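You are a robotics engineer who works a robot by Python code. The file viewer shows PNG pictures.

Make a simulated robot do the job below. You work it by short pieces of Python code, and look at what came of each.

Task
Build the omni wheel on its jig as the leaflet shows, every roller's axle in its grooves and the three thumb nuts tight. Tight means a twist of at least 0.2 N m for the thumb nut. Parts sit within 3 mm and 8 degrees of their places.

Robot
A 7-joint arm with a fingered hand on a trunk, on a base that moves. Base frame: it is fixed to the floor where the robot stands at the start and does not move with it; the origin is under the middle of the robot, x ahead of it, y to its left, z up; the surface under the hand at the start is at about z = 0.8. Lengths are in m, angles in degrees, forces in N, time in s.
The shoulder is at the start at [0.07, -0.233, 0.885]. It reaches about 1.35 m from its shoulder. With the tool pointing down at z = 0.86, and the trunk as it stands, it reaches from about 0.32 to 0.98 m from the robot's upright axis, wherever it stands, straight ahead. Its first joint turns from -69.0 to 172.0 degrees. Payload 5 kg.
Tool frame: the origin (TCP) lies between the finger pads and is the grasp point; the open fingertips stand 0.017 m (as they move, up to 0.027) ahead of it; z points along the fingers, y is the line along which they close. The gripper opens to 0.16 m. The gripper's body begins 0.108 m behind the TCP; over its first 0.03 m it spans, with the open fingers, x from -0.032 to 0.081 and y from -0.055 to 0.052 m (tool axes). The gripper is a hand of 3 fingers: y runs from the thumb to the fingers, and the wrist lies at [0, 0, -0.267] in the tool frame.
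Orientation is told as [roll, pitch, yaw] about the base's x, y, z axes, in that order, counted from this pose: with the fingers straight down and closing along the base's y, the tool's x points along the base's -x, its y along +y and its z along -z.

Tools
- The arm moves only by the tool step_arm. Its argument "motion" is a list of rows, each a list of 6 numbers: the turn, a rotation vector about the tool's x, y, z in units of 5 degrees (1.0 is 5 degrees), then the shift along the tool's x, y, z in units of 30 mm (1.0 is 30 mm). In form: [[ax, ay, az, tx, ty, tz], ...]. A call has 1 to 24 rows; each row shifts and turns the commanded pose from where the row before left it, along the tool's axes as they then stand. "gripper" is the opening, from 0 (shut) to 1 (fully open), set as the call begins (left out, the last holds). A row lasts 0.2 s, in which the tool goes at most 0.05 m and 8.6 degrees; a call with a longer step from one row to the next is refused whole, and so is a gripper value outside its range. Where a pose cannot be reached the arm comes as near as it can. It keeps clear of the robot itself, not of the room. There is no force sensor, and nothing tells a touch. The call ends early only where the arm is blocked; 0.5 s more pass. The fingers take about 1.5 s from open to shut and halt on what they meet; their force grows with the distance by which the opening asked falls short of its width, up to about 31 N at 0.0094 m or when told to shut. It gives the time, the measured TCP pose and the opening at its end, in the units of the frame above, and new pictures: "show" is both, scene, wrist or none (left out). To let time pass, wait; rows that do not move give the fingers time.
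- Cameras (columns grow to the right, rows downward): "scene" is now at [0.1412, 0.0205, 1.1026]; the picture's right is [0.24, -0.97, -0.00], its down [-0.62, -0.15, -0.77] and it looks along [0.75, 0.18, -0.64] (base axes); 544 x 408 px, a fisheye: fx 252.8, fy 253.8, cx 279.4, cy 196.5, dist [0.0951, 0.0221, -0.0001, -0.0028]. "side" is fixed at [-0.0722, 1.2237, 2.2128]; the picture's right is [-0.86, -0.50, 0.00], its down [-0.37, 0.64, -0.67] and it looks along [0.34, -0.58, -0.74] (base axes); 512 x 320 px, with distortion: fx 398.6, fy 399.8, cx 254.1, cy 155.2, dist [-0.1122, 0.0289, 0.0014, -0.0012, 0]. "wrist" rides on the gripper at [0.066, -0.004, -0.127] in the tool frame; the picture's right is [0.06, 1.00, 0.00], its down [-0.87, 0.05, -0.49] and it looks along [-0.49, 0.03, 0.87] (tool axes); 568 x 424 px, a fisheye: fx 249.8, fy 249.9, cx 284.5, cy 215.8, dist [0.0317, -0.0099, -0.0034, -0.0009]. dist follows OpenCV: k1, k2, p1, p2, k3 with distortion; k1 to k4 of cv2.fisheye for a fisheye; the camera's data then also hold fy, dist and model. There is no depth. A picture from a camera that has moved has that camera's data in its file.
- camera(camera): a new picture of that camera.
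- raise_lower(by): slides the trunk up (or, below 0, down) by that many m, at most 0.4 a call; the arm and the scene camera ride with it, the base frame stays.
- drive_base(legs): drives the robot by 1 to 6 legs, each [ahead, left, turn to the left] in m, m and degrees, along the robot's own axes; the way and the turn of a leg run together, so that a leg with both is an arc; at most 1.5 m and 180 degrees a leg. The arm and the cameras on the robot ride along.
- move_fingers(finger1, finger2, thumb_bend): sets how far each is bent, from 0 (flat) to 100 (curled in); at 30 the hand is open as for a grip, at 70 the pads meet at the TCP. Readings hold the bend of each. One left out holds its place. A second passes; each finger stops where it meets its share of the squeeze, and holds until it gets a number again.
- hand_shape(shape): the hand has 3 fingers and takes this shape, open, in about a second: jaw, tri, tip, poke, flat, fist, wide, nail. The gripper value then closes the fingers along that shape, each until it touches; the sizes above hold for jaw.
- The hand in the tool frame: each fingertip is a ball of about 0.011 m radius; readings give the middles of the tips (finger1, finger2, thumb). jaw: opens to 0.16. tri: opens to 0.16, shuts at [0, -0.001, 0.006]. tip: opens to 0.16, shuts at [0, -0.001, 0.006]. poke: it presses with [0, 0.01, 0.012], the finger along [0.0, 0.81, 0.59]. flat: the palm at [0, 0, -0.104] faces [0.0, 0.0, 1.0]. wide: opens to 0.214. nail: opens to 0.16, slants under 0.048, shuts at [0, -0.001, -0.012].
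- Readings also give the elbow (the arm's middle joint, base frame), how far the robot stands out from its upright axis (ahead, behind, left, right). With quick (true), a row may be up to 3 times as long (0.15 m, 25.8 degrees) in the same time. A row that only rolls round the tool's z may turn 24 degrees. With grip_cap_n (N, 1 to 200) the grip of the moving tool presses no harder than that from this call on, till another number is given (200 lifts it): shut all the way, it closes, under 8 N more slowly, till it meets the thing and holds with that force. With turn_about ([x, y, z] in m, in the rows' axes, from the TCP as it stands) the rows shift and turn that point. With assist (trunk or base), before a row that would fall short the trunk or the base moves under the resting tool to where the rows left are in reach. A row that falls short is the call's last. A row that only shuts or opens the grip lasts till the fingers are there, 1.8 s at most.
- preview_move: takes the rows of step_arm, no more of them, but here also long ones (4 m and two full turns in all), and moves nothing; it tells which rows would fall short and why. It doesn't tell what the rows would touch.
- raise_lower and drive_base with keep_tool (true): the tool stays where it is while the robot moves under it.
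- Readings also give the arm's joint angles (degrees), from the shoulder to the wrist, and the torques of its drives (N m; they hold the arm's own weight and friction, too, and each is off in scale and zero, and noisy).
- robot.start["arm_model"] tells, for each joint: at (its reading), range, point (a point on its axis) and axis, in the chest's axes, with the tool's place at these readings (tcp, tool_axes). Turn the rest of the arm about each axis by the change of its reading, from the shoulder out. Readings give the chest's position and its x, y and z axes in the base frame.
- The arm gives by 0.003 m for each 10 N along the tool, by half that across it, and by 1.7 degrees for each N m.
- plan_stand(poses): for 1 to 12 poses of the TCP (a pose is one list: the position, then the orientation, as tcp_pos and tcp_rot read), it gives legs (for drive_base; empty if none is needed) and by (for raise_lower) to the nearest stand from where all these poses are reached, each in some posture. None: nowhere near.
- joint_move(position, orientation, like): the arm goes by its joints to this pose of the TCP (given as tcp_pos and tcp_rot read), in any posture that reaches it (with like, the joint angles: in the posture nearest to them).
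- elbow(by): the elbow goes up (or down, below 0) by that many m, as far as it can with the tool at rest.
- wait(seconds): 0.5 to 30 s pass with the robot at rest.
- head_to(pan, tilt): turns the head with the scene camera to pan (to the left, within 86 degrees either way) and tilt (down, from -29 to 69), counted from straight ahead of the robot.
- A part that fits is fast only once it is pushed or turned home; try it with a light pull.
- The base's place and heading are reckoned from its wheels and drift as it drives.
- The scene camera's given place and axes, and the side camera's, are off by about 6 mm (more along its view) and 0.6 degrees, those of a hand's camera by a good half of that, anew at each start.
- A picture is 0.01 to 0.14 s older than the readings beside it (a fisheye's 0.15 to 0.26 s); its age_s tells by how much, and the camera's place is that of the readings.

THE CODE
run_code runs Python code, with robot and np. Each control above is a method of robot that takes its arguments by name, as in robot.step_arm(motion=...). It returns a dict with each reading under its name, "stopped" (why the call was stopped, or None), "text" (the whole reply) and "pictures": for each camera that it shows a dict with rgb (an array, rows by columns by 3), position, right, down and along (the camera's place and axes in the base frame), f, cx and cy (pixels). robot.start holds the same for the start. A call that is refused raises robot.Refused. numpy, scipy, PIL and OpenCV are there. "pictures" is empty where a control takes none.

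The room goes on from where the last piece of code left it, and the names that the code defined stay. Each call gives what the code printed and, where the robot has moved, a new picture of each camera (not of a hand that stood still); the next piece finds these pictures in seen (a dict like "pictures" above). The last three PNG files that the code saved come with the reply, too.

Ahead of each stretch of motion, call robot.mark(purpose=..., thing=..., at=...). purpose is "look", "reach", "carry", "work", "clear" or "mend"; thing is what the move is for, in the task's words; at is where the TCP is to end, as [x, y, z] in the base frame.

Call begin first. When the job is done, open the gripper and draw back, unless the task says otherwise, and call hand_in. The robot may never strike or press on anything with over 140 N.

Request:
begin()

```text
The code runs in /workdir/runs/start0.
time_s: 0.0
tcp_pos: [0.6843, 0.1174, 1.1395]
tcp_rot: [0.0, 0.1, 0.0]
grip_width: 0.1598
shape: jaw
bend: [30.0, 30.0, 30.0]
fingertips: [[0.0152, 0.0896, 0.0069], [-0.015, 0.0889, 0.0071], [-0.0007, -0.0922, 0.0055]]
joint angles: [159.1, -10.8, -138.8, 67.9, -83.2, 83.9, 48.9]
joint torques: [30.83, 14.68, 1.66, -13.65, 0.11, -0.23, 0.15]
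elbow: [0.292, -0.1026, 1.3859]
trunk travel left (down, up): [-0.275, 0.665]
robot x, y, heading: [0.0005, -0.0003, -0.1]
stands out: [0.741, 0.28, 0.28, 0.315]
chest position: [0.0035, -0.0015, 0.883]
chest axes: [[1.0, 0.0, -0.0034], [0.0, 1.0, 0.0007], [0.0034, -0.0007, 1.0]]
head pan, tilt: [13.7, 39.3]
at 0 s; pictures: scene, wrist, side
```

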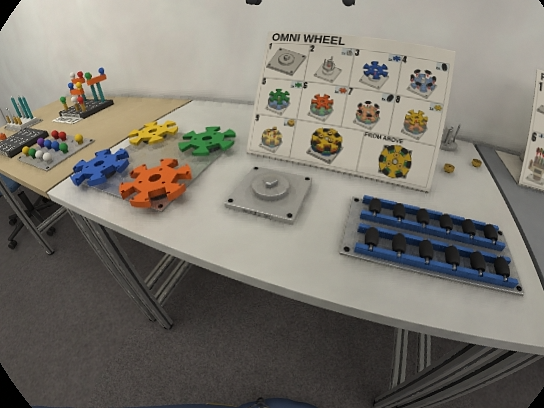

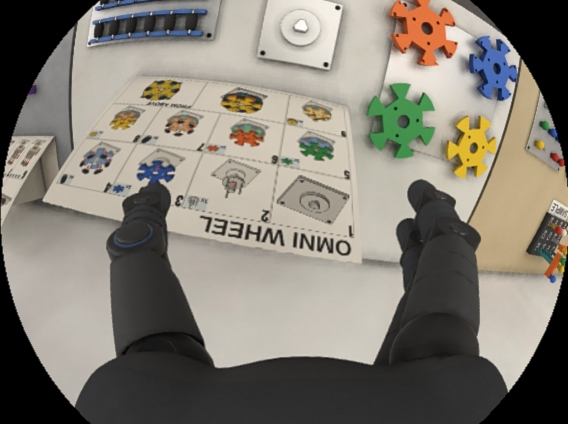

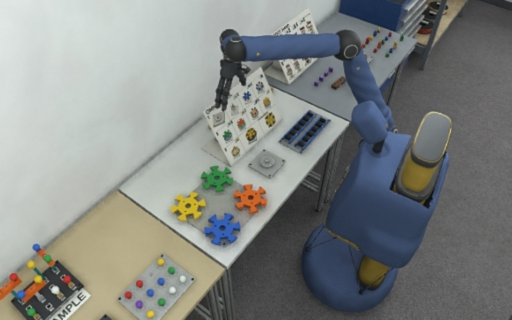

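```python
import cv2, json
from PIL import Image
S=robot.start
print(S.keys())
for k,v in S['pictures'].items():
    print(k,{a:(b if a!='rgb' else b.shape) for a,b in v.items()})
print(S['arm_model'])
def crop(pic,box,s,name):
    im=pic['rgb'] if isinstance(pic,dict) else pic
    x0,y0,x1,y1=box
    c=cv2.resize(im[y0:y1,x0:x1],None,fx=s,fy=s,interpolation=cv2.INTER_CUBIC)
    Image.fromarray(c).save(name)
crop(S['pictures']['scene'],(240,20,480,200),6,'a.png')
crop(S['pictures']['wrist']['rgb'][::-1,::-1].copy(),(190,150,540,360),4,'b.png')
print(S['text'])
```

```text
dict_keys(['stopped', 'text', 'time_s', 'tcp_pos', 'tcp_rot', 'grip_width', 'shape', 'bend', 'fingertips', 'joint angles', 'joint torques', 'elbow', 'trunk travel left (down, up)', 'robot x, y, heading', 'stands out', 'chest position', 'chest axes', 'head pan, tilt', 'pictures', 'arm_model'])
scene {'position': array([0.1412, 0.0205, 1.1026]), 'right': array([ 0.237 , -0.9715, -0.0015]), 'down': array([-0.6185, -0.1497, -0.7714]), 'along': array([ 0.7492,  0.1838, -0.6363]), 'f': 252.8, 'cx': 279.4, 'cy': 196.5, 'fy': 253.8, 'dist': array([ 0.0951,  0.0221, -0.0001, -0.0028]), 'model': 'fisheye', 'age_s': 0.226, 'rgb': (408, 544, 3)}
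wrist {'position': array([0.6195, 0.1129, 1.267 ]), 'right': array([-6.210e-02,  9.981e-01, -2.000e-04]), 'down': array([0.8696, 0.0543, 0.4907]), 'along': array([ 0.4898,  0.0304, -0.8713]), 'f': 249.8, 'cx': 284.5, 'cy': 215.8, 'fy': 249.9, 'dist': array([ 0.0317, -0.0099, -0.0034, -0.0009]), 'model': 'fisheye', 'age_s': 0.21, 'rgb': (424, 568, 3)}
side {'position': array([-0.0722,  1.2237,  2.2128]), 'right': array([-0.8635, -0.5044,  0.    ]), 'down': array([-0.3731,  0.6388, -0.6729]), 'along': array([ 0.3394, -0.581 , -0.7398]), 'f': 398.6, 'cx': 254.1, 'cy': 155.2, 'fy': 399.8, 'dist': array([-0.1122,  0.0289,  0.0014, -0.0012,  0.    ]), 'model': 'radial', 'age_s': 0.095, 'rgb': (320, 512, 3)}
{'at': [159.09, -10.85, -138.77, 67.9, -83.16, 83.95, 48.92], 'range': [[-66.0, 170.0], [-23.0, 147.0], [-147.0, 147.0], [2.0, 144.0], [-84.0, 84.0], [-115.0, 115.0], [-172.0, 172.0]], 'point': [[0.067, -0.1446, 0.0009], [0.067, -0.2325, 0.0009], [0.1255, -0.2007, 0.1557], [0.287, -0.1021, 0.5023], [0.6044, 0.1798, 0.5361], [0.6751, 0.1182, 0.5266], [0.6754, 0.1181, 0.4716]], 'axis': [[0.0, -1.0, 0.0007], [0.9353, -0.0003, -0.3538], [0.3475, 0.1889, 0.9185], [-0.6665, 0.7387, 0.1002], [0.0737, -0.0685, 0.9949], [0.6572, 0.7537, 0.0032], [0.0058, -0.0008, -1.0]], 'slides': [False, False, False, False, False, False, False], 'tcp': [0.6766, 0.118, 0.2599], 'tool_axes': [[-1.0, 0.0001, -0.0058], [0.0001, 1.0, -0.0008], [0.0058, -0.0008, -1.0]]}
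time_s: 0.0
tcp_pos: [0.6843, 0.1174, 1.1395]
tcp_rot: [0.0, 0.1, 0.0]
grip_width: 0.1598
shape: jaw
bend: [30.0, 30.0, 30.0]
fingertips: [[0.0152, 0.0896, 0.0069], [-0.015, 0.0889, 0.0071], [-0.0007, -0.0922, 0.0055]]
joint angles: [159.1, -10.8, -138.8, 67.9, -83.2, 83.9, 48.9]
joint torques: [30.83, 14.68, 1.66, -13.65, 0.11, -0.23, 0.15]
elbow: [0.292, -0.1026, 1.3859]
trunk travel left (down, up): [-0.275, 0.665]
robot x, y, heading: [0.0005, -0.0003, -0.1]
stands out: [0.741, 0.28, 0.28, 0.315]
chest position: [0.0035, -0.0015, 0.883]
chest axes: [[1.0, 0.0, -0.0034], [0.0, 1.0, 0.0007], [0.0034, -0.0007, 1.0]]
head pan, tilt: [13.7, 39.3]
at 0 s; pictures: a.png, b.png
```

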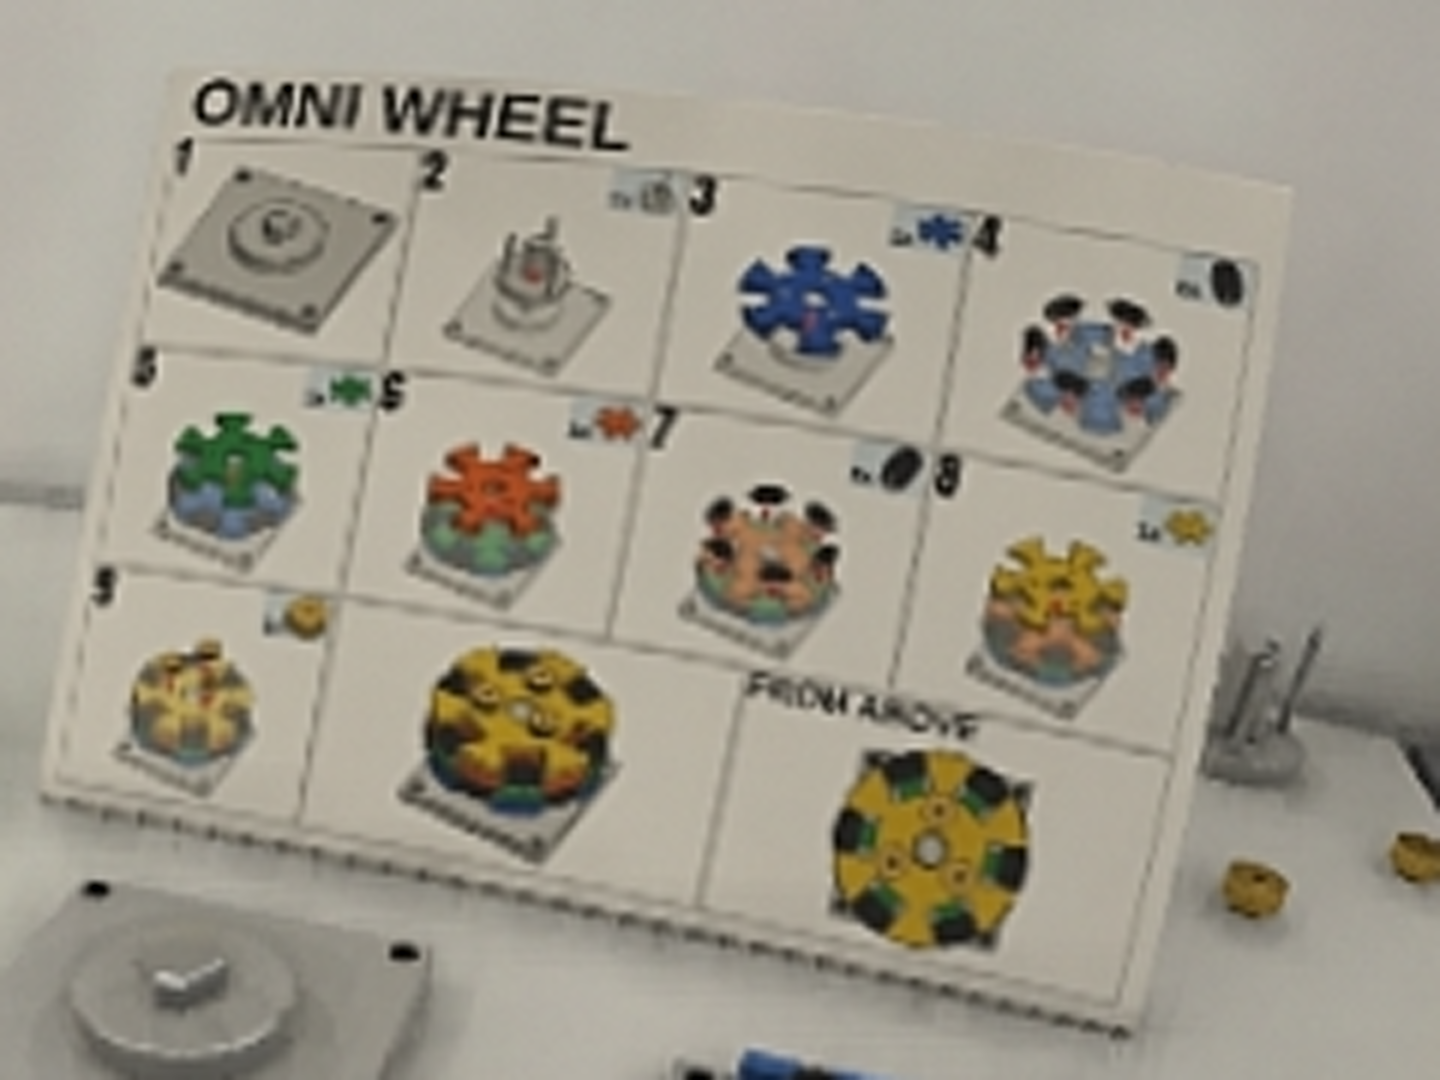

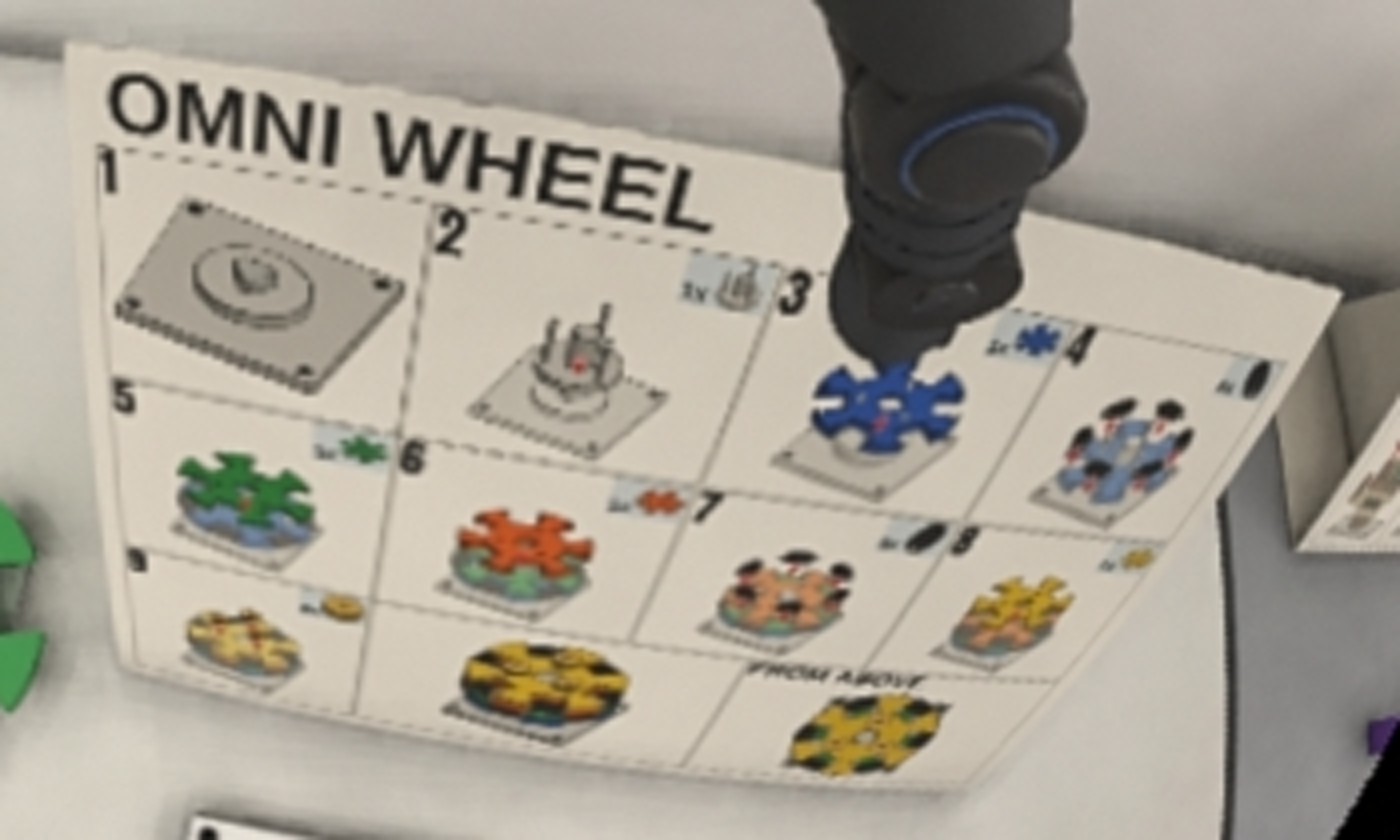

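```python
from scipy.spatial.transform import Rotation as Rot
from scipy.optimize import least_squares
import pickle, os
def camR(p): return np.array([p['right'],p['down'],p['along']],float)
def orthR(M):
    u,s,vt=np.linalg.svd(M); return u@vt
def proj(p,P):
    P=np.atleast_2d(np.array(P,float))
    X=(P-p['position'])@orthR(camR(p)).T
    d=p['dist']
    if p['model']=='fisheye':
        r=np.hypot(X[:,0],X[:,1]); th=np.arctan2(r,X[:,2])
        td=th*(1+d[0]*th**2+d[1]*th**4+d[2]*th**6+d[3]*th**8)
        s=td/np.maximum(r,1e-12)
        return np.c_[p['f']*X[:,0]*s+p['cx'],p['fy']*X[:,1]*s+p['cy']]
    x=X[:,0]/X[:,2];y=X[:,1]/X[:,2];r2=x*x+y*y
    k=1+d[0]*r2+d[1]*r2**2+d[4]*r2**3
    xd=x*k+2*d[2]*x*y+d[3]*(r2+2*x*x); yd=y*k+d[2]*(r2+2*y*y)+2*d[3]*x*y
    return np.c_[p['f']*xd+p['cx'],p['fy']*yd+p['cy']]
def ray(p,uv):
    uv=np.atleast_2d(np.array(uv,float))
    x=(uv[:,0]-p['cx'])/p['f']; y=(uv[:,1]-p['cy'])/p['fy']; d=p['dist']
    if p['model']=='fisheye':
        td=np.hypot(x,y); th=td.copy()
        for i in range(20):
            f=th*(1+d[0]*th**2+d[1]*th**4+d[2]*th**6+d[3]*th**8)-td
            g=1+3*d[0]*th**2+5*d[1]*th**4+7*d[2]*th**6+9*d[3]*th**8
            th-=f/g
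        s=np.sin(th)/np.maximum(td,1e-12)
        X=np.c_[x*s,y*s,np.cos(th)]
    else:
        u=cv2.undistortPoints(uv.reshape(-1,1,2),np.array([[p['f'],0,p['cx']],[0,p['fy'],p['cy']],[0,0,1]]),np.array(d)).reshape(-1,2)
        X=np.c_[u,np.ones(len(u))]; X/=np.linalg.norm(X,axis=1)[:,None]
    return X@orthR(camR(p))
def onz(p,uv,z):
    r=ray(p,uv); t=(z-p['position'][2])/r[:,2]
    return p['position']+r*t[:,None]
def tri(obs):
    A=np.zeros((3,3));b=np.zeros(3)
    for p,uv in obs:
        r=ray(p,uv)[0]; M=np.eye(3)-np.outer(r,r); A+=M; b+=M@p['position']
    X=np.linalg.solve(A,b)
    return X,[np.round(proj(p,X)[0]-uv,1) for p,uv in obs]
def ortho(p,c,half,z,res=0.0005,name=None,grid=None):
    # top view: up=+x, left=+y
    hx,hy=(half,half) if np.isscalar(half) else half
    nx=int(2*hx/res); ny=int(2*hy/res)
    xs=c[0]+hx-(np.arange(nx)+.5)*res; ys=c[1]+hy-(np.arange(ny)+.5)*res
    X,Y=np.meshgrid(xs,ys,indexing='ij')
    uv=proj(p,np.c_[X.ravel(),Y.ravel(),np.full(X.size,z)]).astype(np.float32)
    im=cv2.remap(p['rgb'],uv[:,0].reshape(nx,ny),uv[:,1].reshape(nx,ny),cv2.INTER_CUBIC)
    if grid:
        im=im.copy()
        for x in np.arange(np.ceil((c[0]-hx)/grid)*grid,c[0]+hx,grid):
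            r=int((c[0]+hx-x)/res); cv2.line(im,(0,r),(12,r),(255,0,0),1); cv2.putText(im,'%.3f'%x,(14,r+4),0,0.4,(255,0,0),1)
        for y in np.arange(np.ceil((c[1]-hy)/grid)*grid,c[1]+hy,grid):
            q=int((c[1]+hy-y)/res); cv2.line(im,(q,0),(q,12),(255,0,0),1); cv2.putText(im,'%.3f'%y,(q-20,24),0,0.4,(255,0,0),1)
    if name: Image.fromarray(im).save(name)
    return im
P0=S['pictures']
crop(P0['scene'],(60,100,330,240),5,'a.png')
crop(P0['scene'],(330,110,544,310),6,'b.png')
crop(P0['wrist'],(240,0,540,200),5,'c.png')
```

```text
at 0 s; pictures: a.png, b.png, c.png
```

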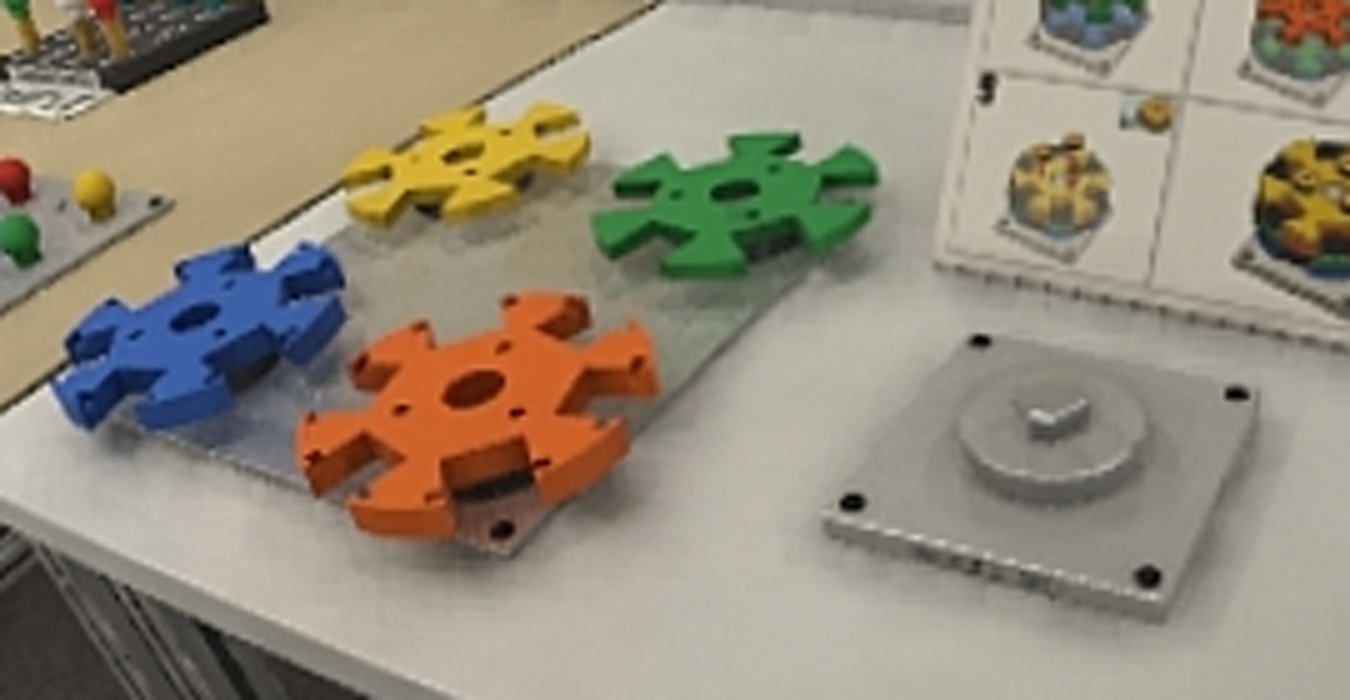

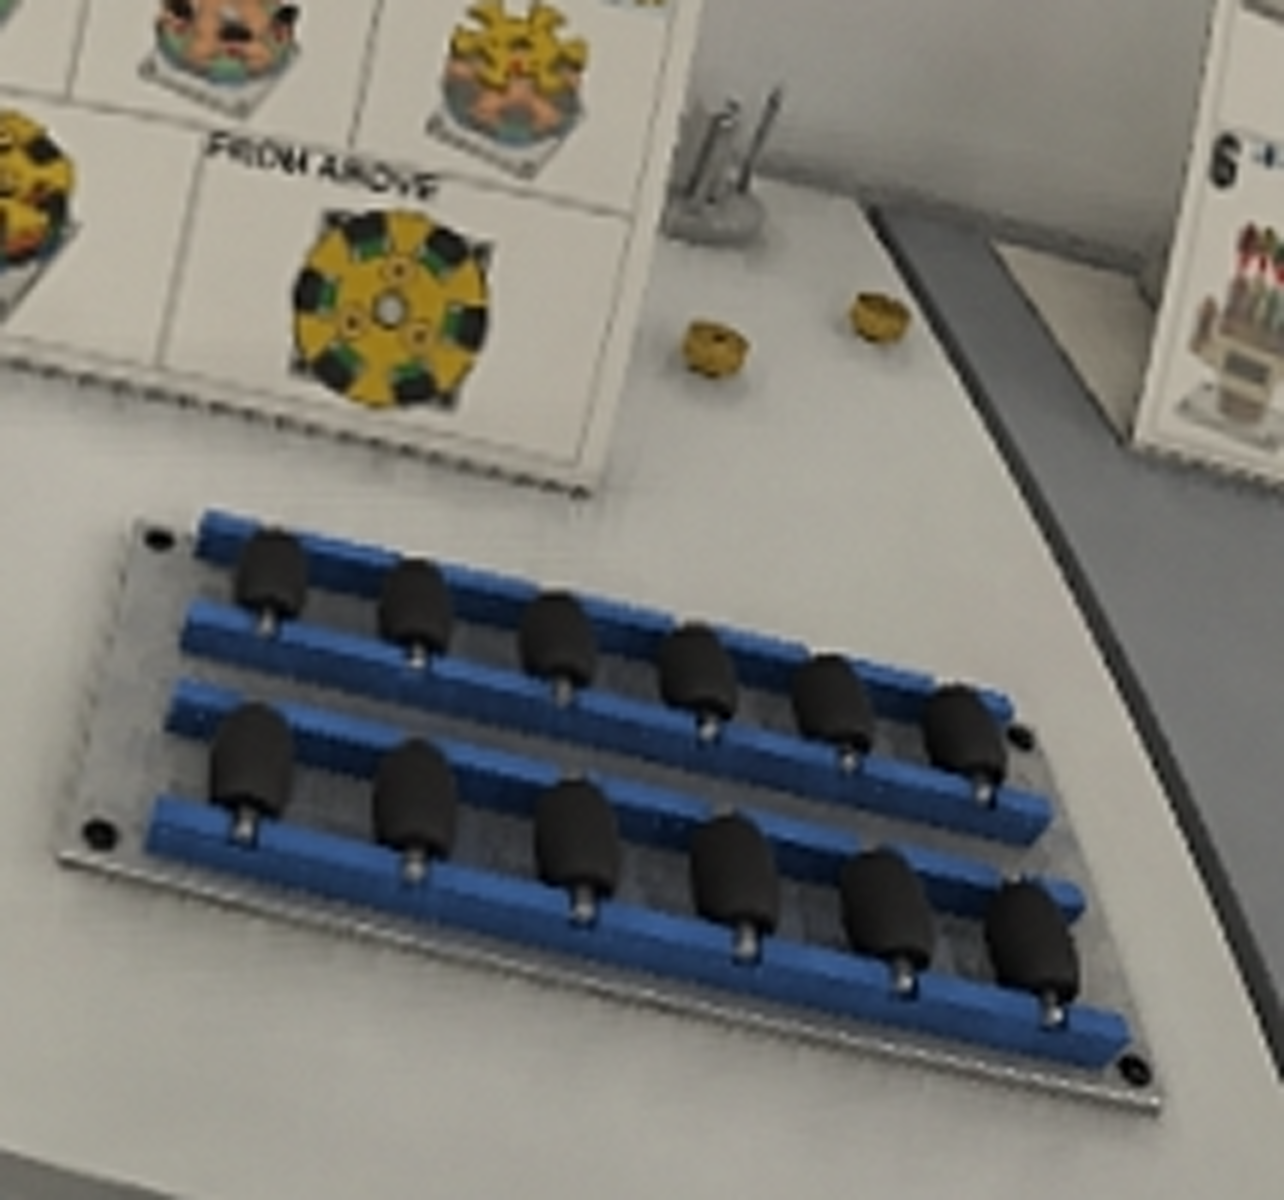

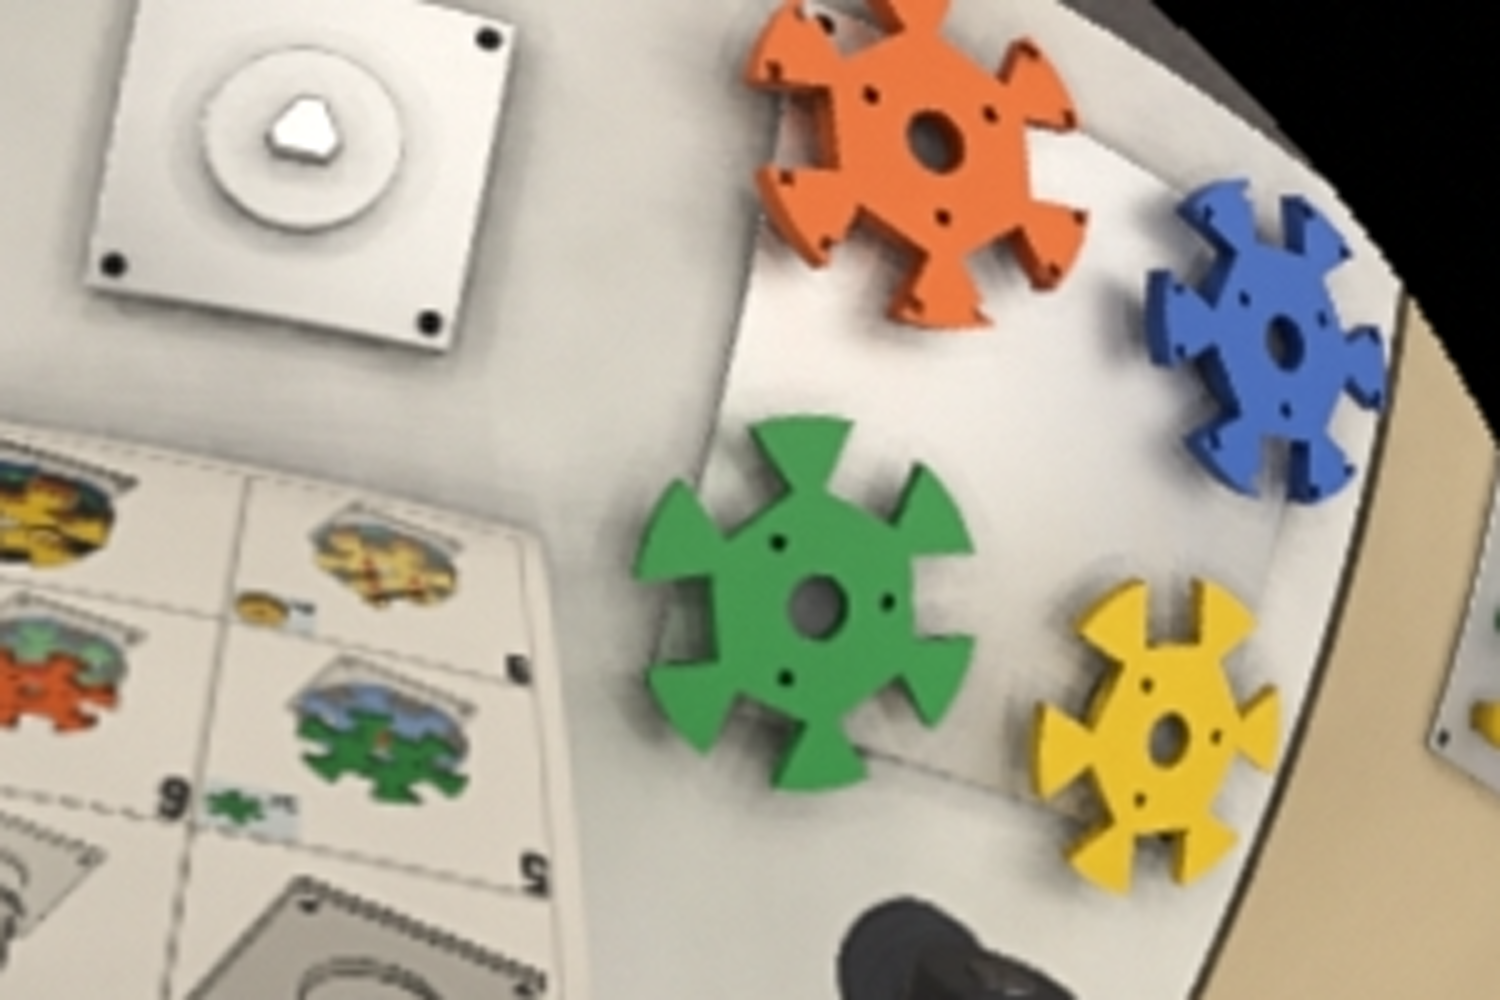

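```python
def cp(box,s,X,Y): return np.array([box[0]+(X+.5)/s-.5,box[1]+(Y+.5)/s-.5])
a=lambda X,Y:cp((60,100),5,X,Y); b=lambda X,Y:cp((330,110),6,X,Y); c=lambda X,Y:cp((240,0),5,X,Y)
sc,wr,sd=P0['scene'],P0['wrist'],P0['side']
np.set_printoptions(precision=4,suppress=True,linewidth=160)
for n,A,C in [('jigFL',(980,341),(429,323)),('jigFR',(1236,393),(113,264)),('jigNL',(852,502),(488,39)),
  ('orange',(474,388),(935,142)),('green',(735,189),(819,607)),('blue',(195,317),(1285,343)),('yellow',(463,153),(1168,739)),('key',(1050,403),(303,127)),('trayscrew',(502,528),(825,24))]:
    print(n,*tri([(sc,a(*A)),(wr,c(*C))]))
ortho(sc,(0.6,0.05),(0.35,0.6),0.8,0.001,'a.png',0.05)
ortho(wr,(0.6,0.05),(0.35,0.6),0.8,0.001,'b.png',0.05)
crop(sd,(150,30,370,260),6,'c.png')
```

```text
jigFL [0.5727 0.1801 0.8056] [array([-0.5, -0.1]), array([-0.6,  0.1])]
jigFR [0.5597 0.0683 0.8058] [array([-1.2,  0. ]), array([-1.4,  0.2])]
jigNL [0.4618 0.1937 0.8038] [array([-0.3, -0.1]), array([-0.4,  0.1])]
orange [0.466  0.3593 0.8264] [array([0.5, 0.2]), array([ 0.6, -0.1])]
green [0.6537 0.3358 0.8238] [array([-0., -0.]), array([-0.,  0.])]
blue [0.4868 0.55   0.8255] [array([0.7, 0.3]), array([ 0.7, -0.1])]
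yellow [0.6751 0.526  0.8216] [array([0.4, 0.2]), array([ 0.5, -0. ])]
key [0.5099 0.1307 0.8252] [array([-0.5, -0. ]), array([-0.6,  0.1])]
trayscrew [0.4205 0.324  0.798 ] [array([0.3, 0.1]), array([ 0.3, -0.1])]
at 0 s; pictures: a.png, b.png, c.png
```

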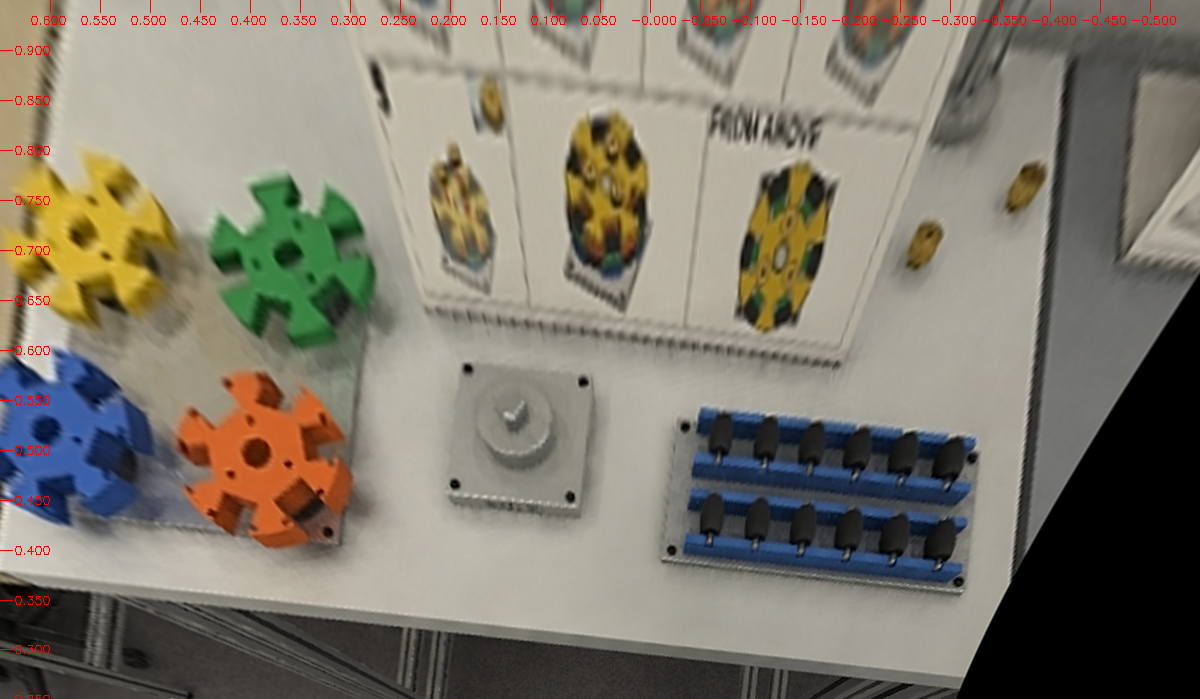

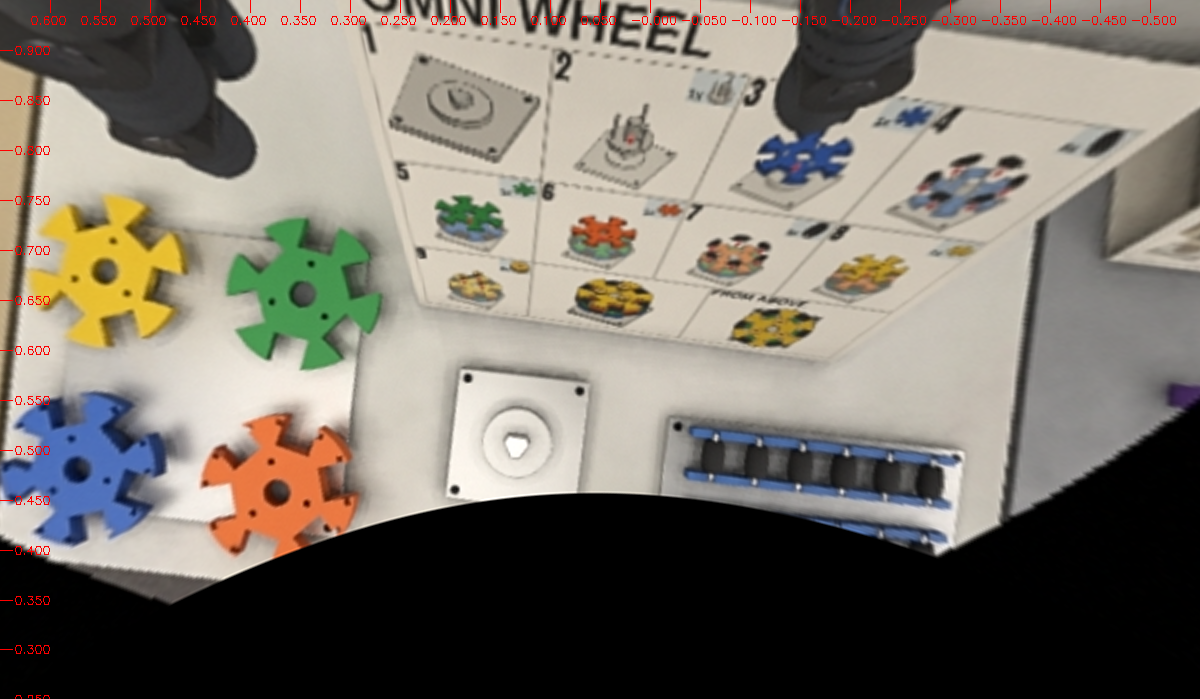

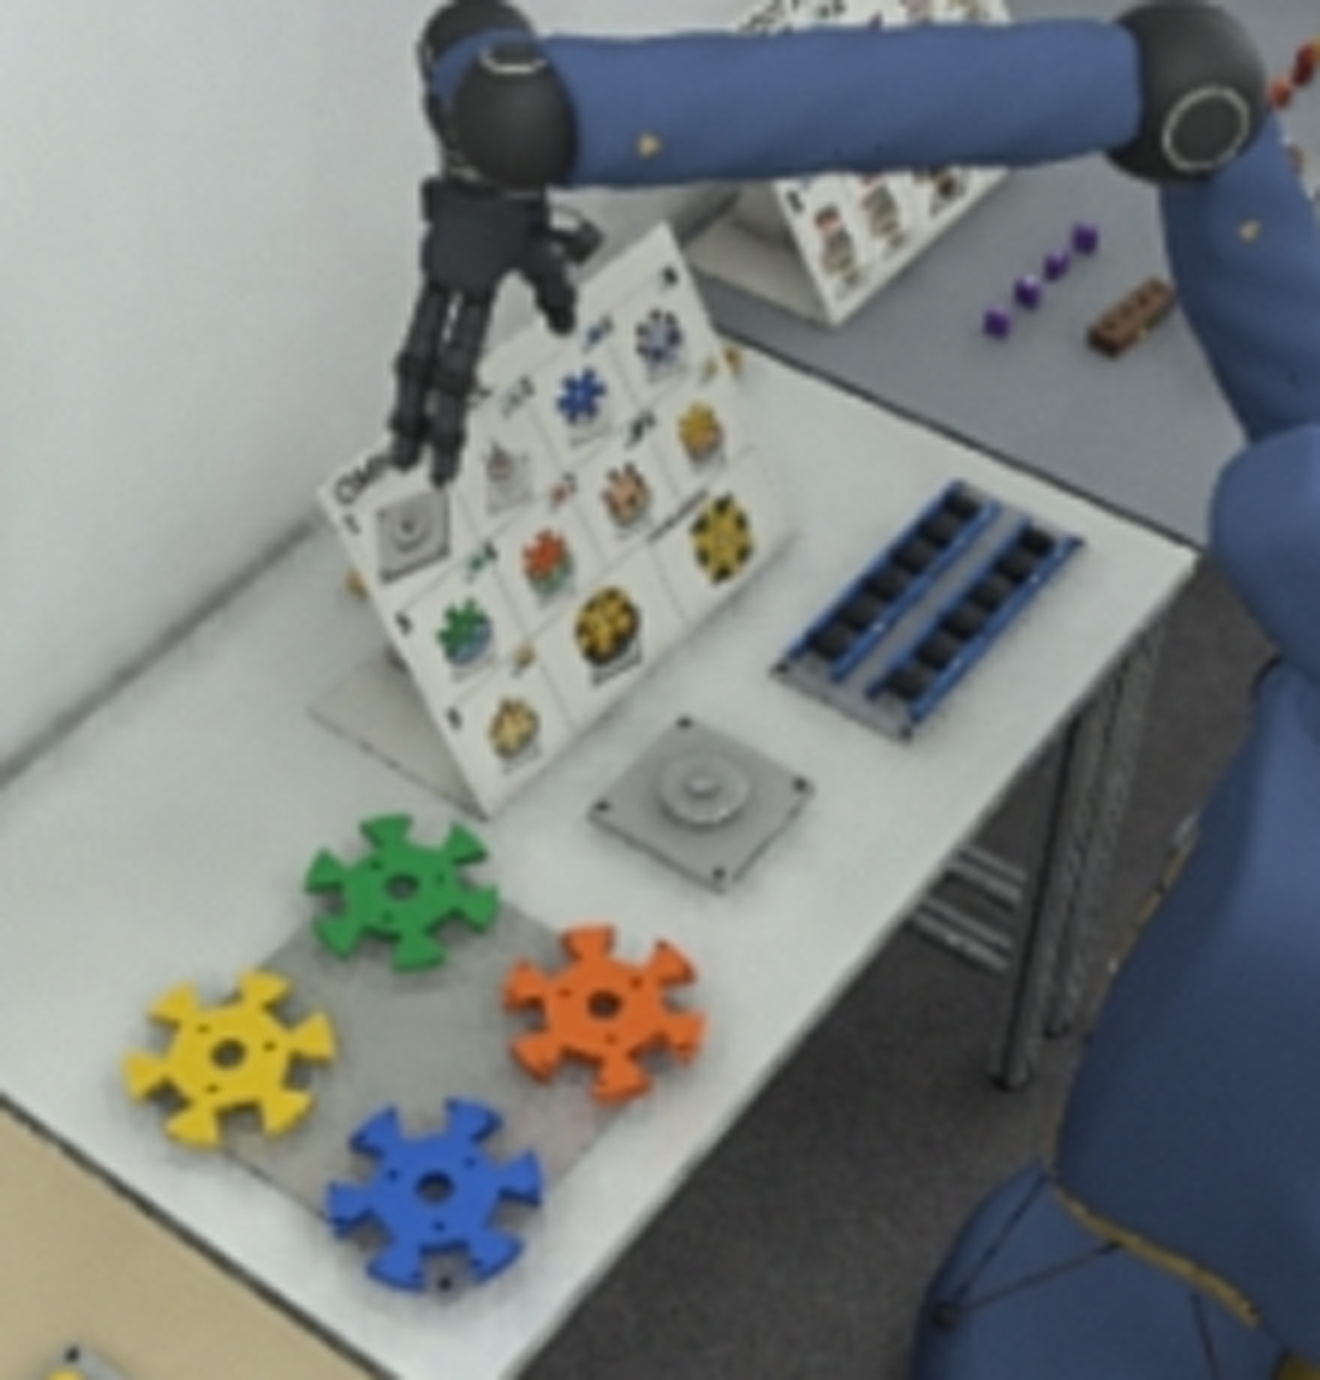

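```python
s_=lambda X,Y:cp((150,30),6,X,Y)
sl=lambda X,Y:cp((240,20),6,X,Y)
def wl(X,Y):
    q=cp((190,150),4,X,Y); return np.array([567-q[0],423-q[1]])
print('TL',tri([(sc,sl(170,68)),(wr,wl(67,42)),(sd,s_(317,490))]))
print('TR',tri([(sc,sl(1293,187)),(wr,wl(1342,290)),(sd,s_(665,222))]))
print('BL',tri([(sc,sl(42,795)),(wr,wl(120,668)),(sd,s_(490,815))]))
print('BR',tri([(sc,sl(1130,1030)),(wr,wl(960,792)),(sd,s_(790,535))]))
print('foot',onz(sd,s_(310,712),0.795))
print('nut3',onz(sd,s_(356,585),0.803),'nut?',onz(sd,s_(735,360),0.803))
print('nut1',onz(sc,b(715,350),0.802),'nut2',onz(sc,b(880,318),0.802),'hub',onz(sc,b(715,215),0.803))
print('side chk',[onz(sd,s_(*q),z) for q,z in [((602,806),.805),((686,722),.805),((718,873),.805),((402,886),.824)]])
print('table back',onz(sd,[s_(0,785),s_(310,520)],0.795),onz(sc,[b(860,205)],0.795))
crop(sd,(190,60,300,160),12,'a.png')
crop(sc,(425,110,500,185),16,'b.png')
```

```text
TL (array([0.7857, 0.2068, 1.0605]), [array([-0.3,  0.1]), array([-0.2, -3.1]), array([-0.5, -0.7])])
TR (array([ 0.7308, -0.2071,  1.0601]), [array([-1.4,  1.4]), array([-2.8, -1.7]), array([-0.6, -0.3])])
BL (array([0.6404, 0.226 , 0.8012]), [array([-0.7, -0. ]), array([-1.7, -2.5]), array([-1.1, -0.2])])
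BR (array([ 0.5861, -0.1849,  0.7966]), [array([-3.2,  1.3]), array([-2.9, -0.1]), array([-0.1, -0.3])])
foot [[0.8247 0.201  0.795 ]]
nut3 [[0.8721 0.0656 0.803 ]] nut? [[ 0.7387 -0.366   0.803 ]]
nut1 [[ 0.7006 -0.2725  0.802 ]] nut2 [[ 0.7582 -0.3731  0.802 ]] hub [[ 0.834  -0.3144  0.803 ]]
side chk [array([[0.5628, 0.1754, 0.805 ]]), array([[0.5501, 0.0644, 0.805 ]]), array([[0.4521, 0.1888, 0.805 ]]), array([[0.6431, 0.333 , 0.824 ]])]
table back [[0.9932 0.3912 0.795 ]
 [0.96   0.0112 0.795 ]] [[ 0.9014 -0.4241  0.795 ]]
at 0 s; pictures: a.png, b.png
```

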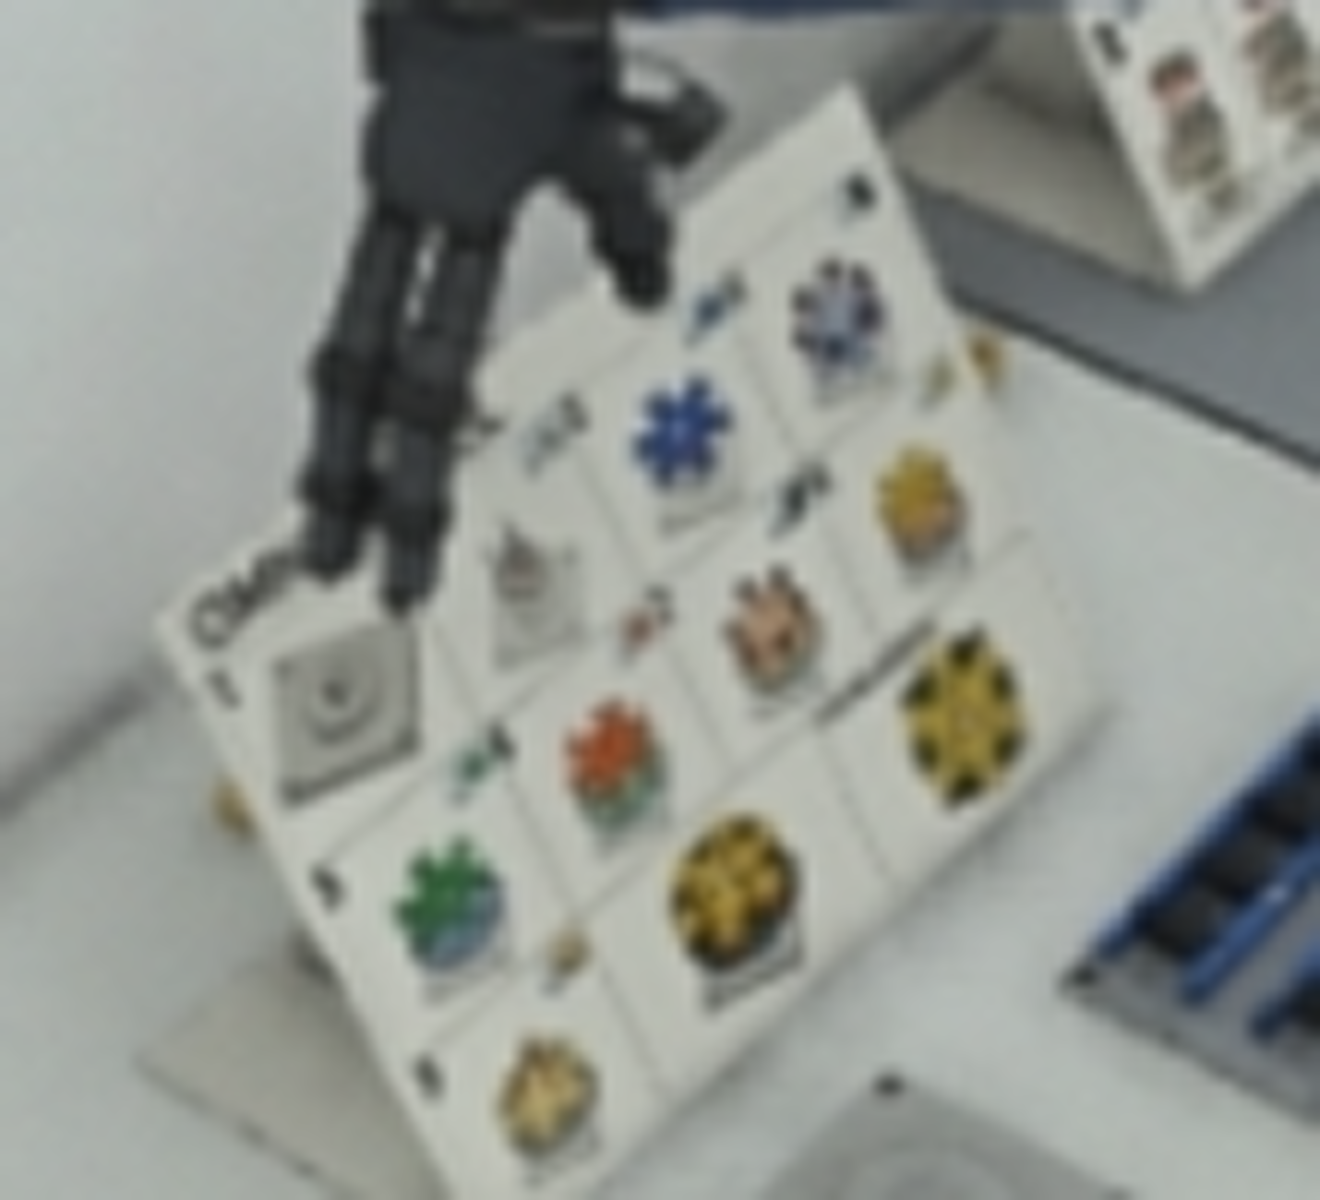

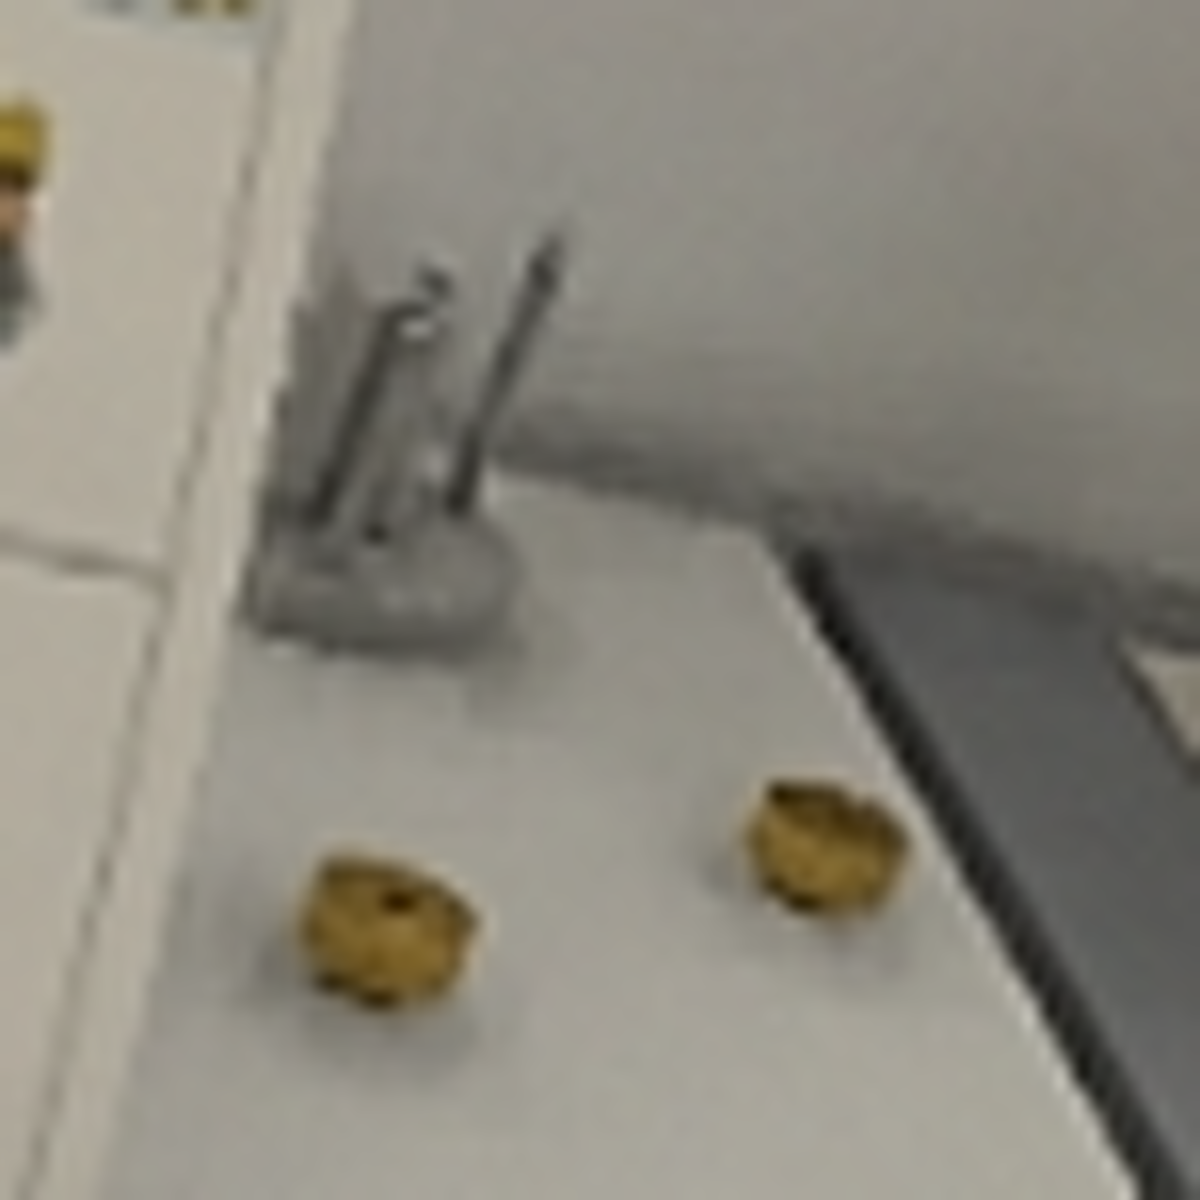

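```python
AM=S['arm_model']
Q0=np.array(AM['at']); AX=np.array(AM['axis']); AX/=np.linalg.norm(AX,axis=1)[:,None]; PT=np.array(AM['point']); RNG=np.array(AM['range'])
TA=np.array(AM['tool_axes']).T
def fk(q,chest=None,ca=None):
    chest=np.array(S['chest position']) if chest is None else np.array(chest)
    ca=np.array(S['chest axes']).T if ca is None else np.array(ca).T
    R=np.eye(3);t=np.zeros(3);pts=[]
    for i in range(7):
        pts.append(R@PT[i]+t)
        Ri=Rot.from_rotvec(AX[i]*np.radians(q[i]-Q0[i])).as_matrix()
        t=t+R@(PT[i]-Ri@PT[i]); R=R@Ri
    p=R@np.array(AM['tcp'])+t
    return ca@p+chest, ca@R@TA, np.array(pts)@ca.T+chest
RD=np.diag([-1.,1,-1])
def rpy2R(r): return Rot.from_euler('xyz',r,degrees=True).as_matrix()@RD
def R2rpy(R): return Rot.from_matrix(R@RD.T).as_euler('xyz',degrees=True)
print(fk(Q0))
def iks(p,R,dz,n=40,seed=0):
    rs=np.random.RandomState(seed); out=[]
    ch=np.array(S['chest position'])+[0,0,dz]
    def f(q):
        a,b,_=fk(q,ch); return np.r_[(a-p)*10,Rot.from_matrix(b@R.T).as_rotvec()]
    for i in range(n):
        q=RNG[:,0]+rs.rand(7)*(RNG[:,1]-RNG[:,0])
        r=least_squares(f,q,bounds=(RNG[:,0],RNG[:,1]),max_nfev=60)
        if r.cost<1e-7: out.append((r.x,fk(r.x,ch)[2][3]))
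    return out
for dz in (0,0.2,0.4):
    print('dz',dz)
    o=iks(np.array([0.51,0.13,0.85]),rpy2R([0,0,0]),dz,30)
    for q,e in sorted(o,key=lambda x:x[1][2]): print(np.round(q),np.round(e,2))
```

```text
(array([0.681 , 0.1163, 1.1407]), array([[-1.    ,  0.0001,  0.0024],
       [ 0.0001,  1.    , -0.0001],
       [-0.0024, -0.0001, -1.    ]]), array([[ 0.0705, -0.1461,  0.8836],
       [ 0.0705, -0.234 ,  0.8835],
       [ 0.1295, -0.2023,  1.0381],
       [ 0.2922, -0.104 ,  1.3843],
       [ 0.6097,  0.1779,  1.4172],
       [ 0.6804,  0.1163,  1.4074],
       [ 0.6805,  0.1163,  1.3524]]))
dz 0
[126.  11. -87. 115. -83.  36. 107.] [ 0.52 -0.31  1.21]
[126.  11. -87. 115. -83.  36. 107.] [ 0.52 -0.31  1.21]
[128.  11. -89. 115. -80.  37. 107.] [ 0.51 -0.31  1.23]
[129.  11. -90. 115. -79.  38. 108.] [ 0.5  -0.31  1.23]
[ 139.   11. -101.  116.  -65.   42.  110.] [ 0.44 -0.3   1.3 ]
[ 139.   11. -102.  116.  -64.   42.  111.] [ 0.44 -0.3   1.3 ]
[ 142.   10. -105.  117.  -60.   43.  112.] [ 0.42 -0.3   1.32]
dz 0.2
[106.   9. -90. 121. -84.  15. 113.] [ 0.61 -0.29  1.24]
[113.   9. -97. 122. -75.  18. 114.] [ 0.59 -0.28  1.3 ]
[114.   9. -98. 122. -74.  18. 114.] [ 0.58 -0.28  1.31]
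[ 118.    8. -102.  122.  -69.   19.  115.] [ 0.57 -0.28  1.34]
[ 121.    7. -105.  123.  -64.   20.  116.] [ 0.56 -0.27  1.37]
[ 139.   -0. -124.  124.  -37.   25.  121.] [ 0.45 -0.2   1.49]
[ 139.   -1. -124.  124.  -36.   25.  121.] [ 0.45 -0.2   1.5 ]
dz 0.4
[ 88.   8. -98. 118. -84.  -5. 110.] [ 0.63 -0.27  1.26]
[ 88.   8. -98. 118. -84.  -5. 110.] [ 0.63 -0.27  1.26]
[ 88.   8. -98. 118. -83.  -5. 110.] [ 0.63 -0.27  1.26]
[ 88.   8. -98. 118. -83.  -5. 110.] [ 0.63 -0.27  1.26]
[ 89.   8. -98. 118. -83.  -5. 110.] [ 0.63 -0.27  1.27]
[ 89.   8. -99. 118. -82.  -5. 110.] [ 0.63 -0.27  1.27]
[  90.    8. -100.  118.  -81.   -4.  110.] [ 0.63 -0.27  1.28]
[  96.    6. -106.  119.  -73.   -2.  111.] [ 0.63 -0.26  1.33]
at 0 s; pictures: none, as the robot has not moved
```

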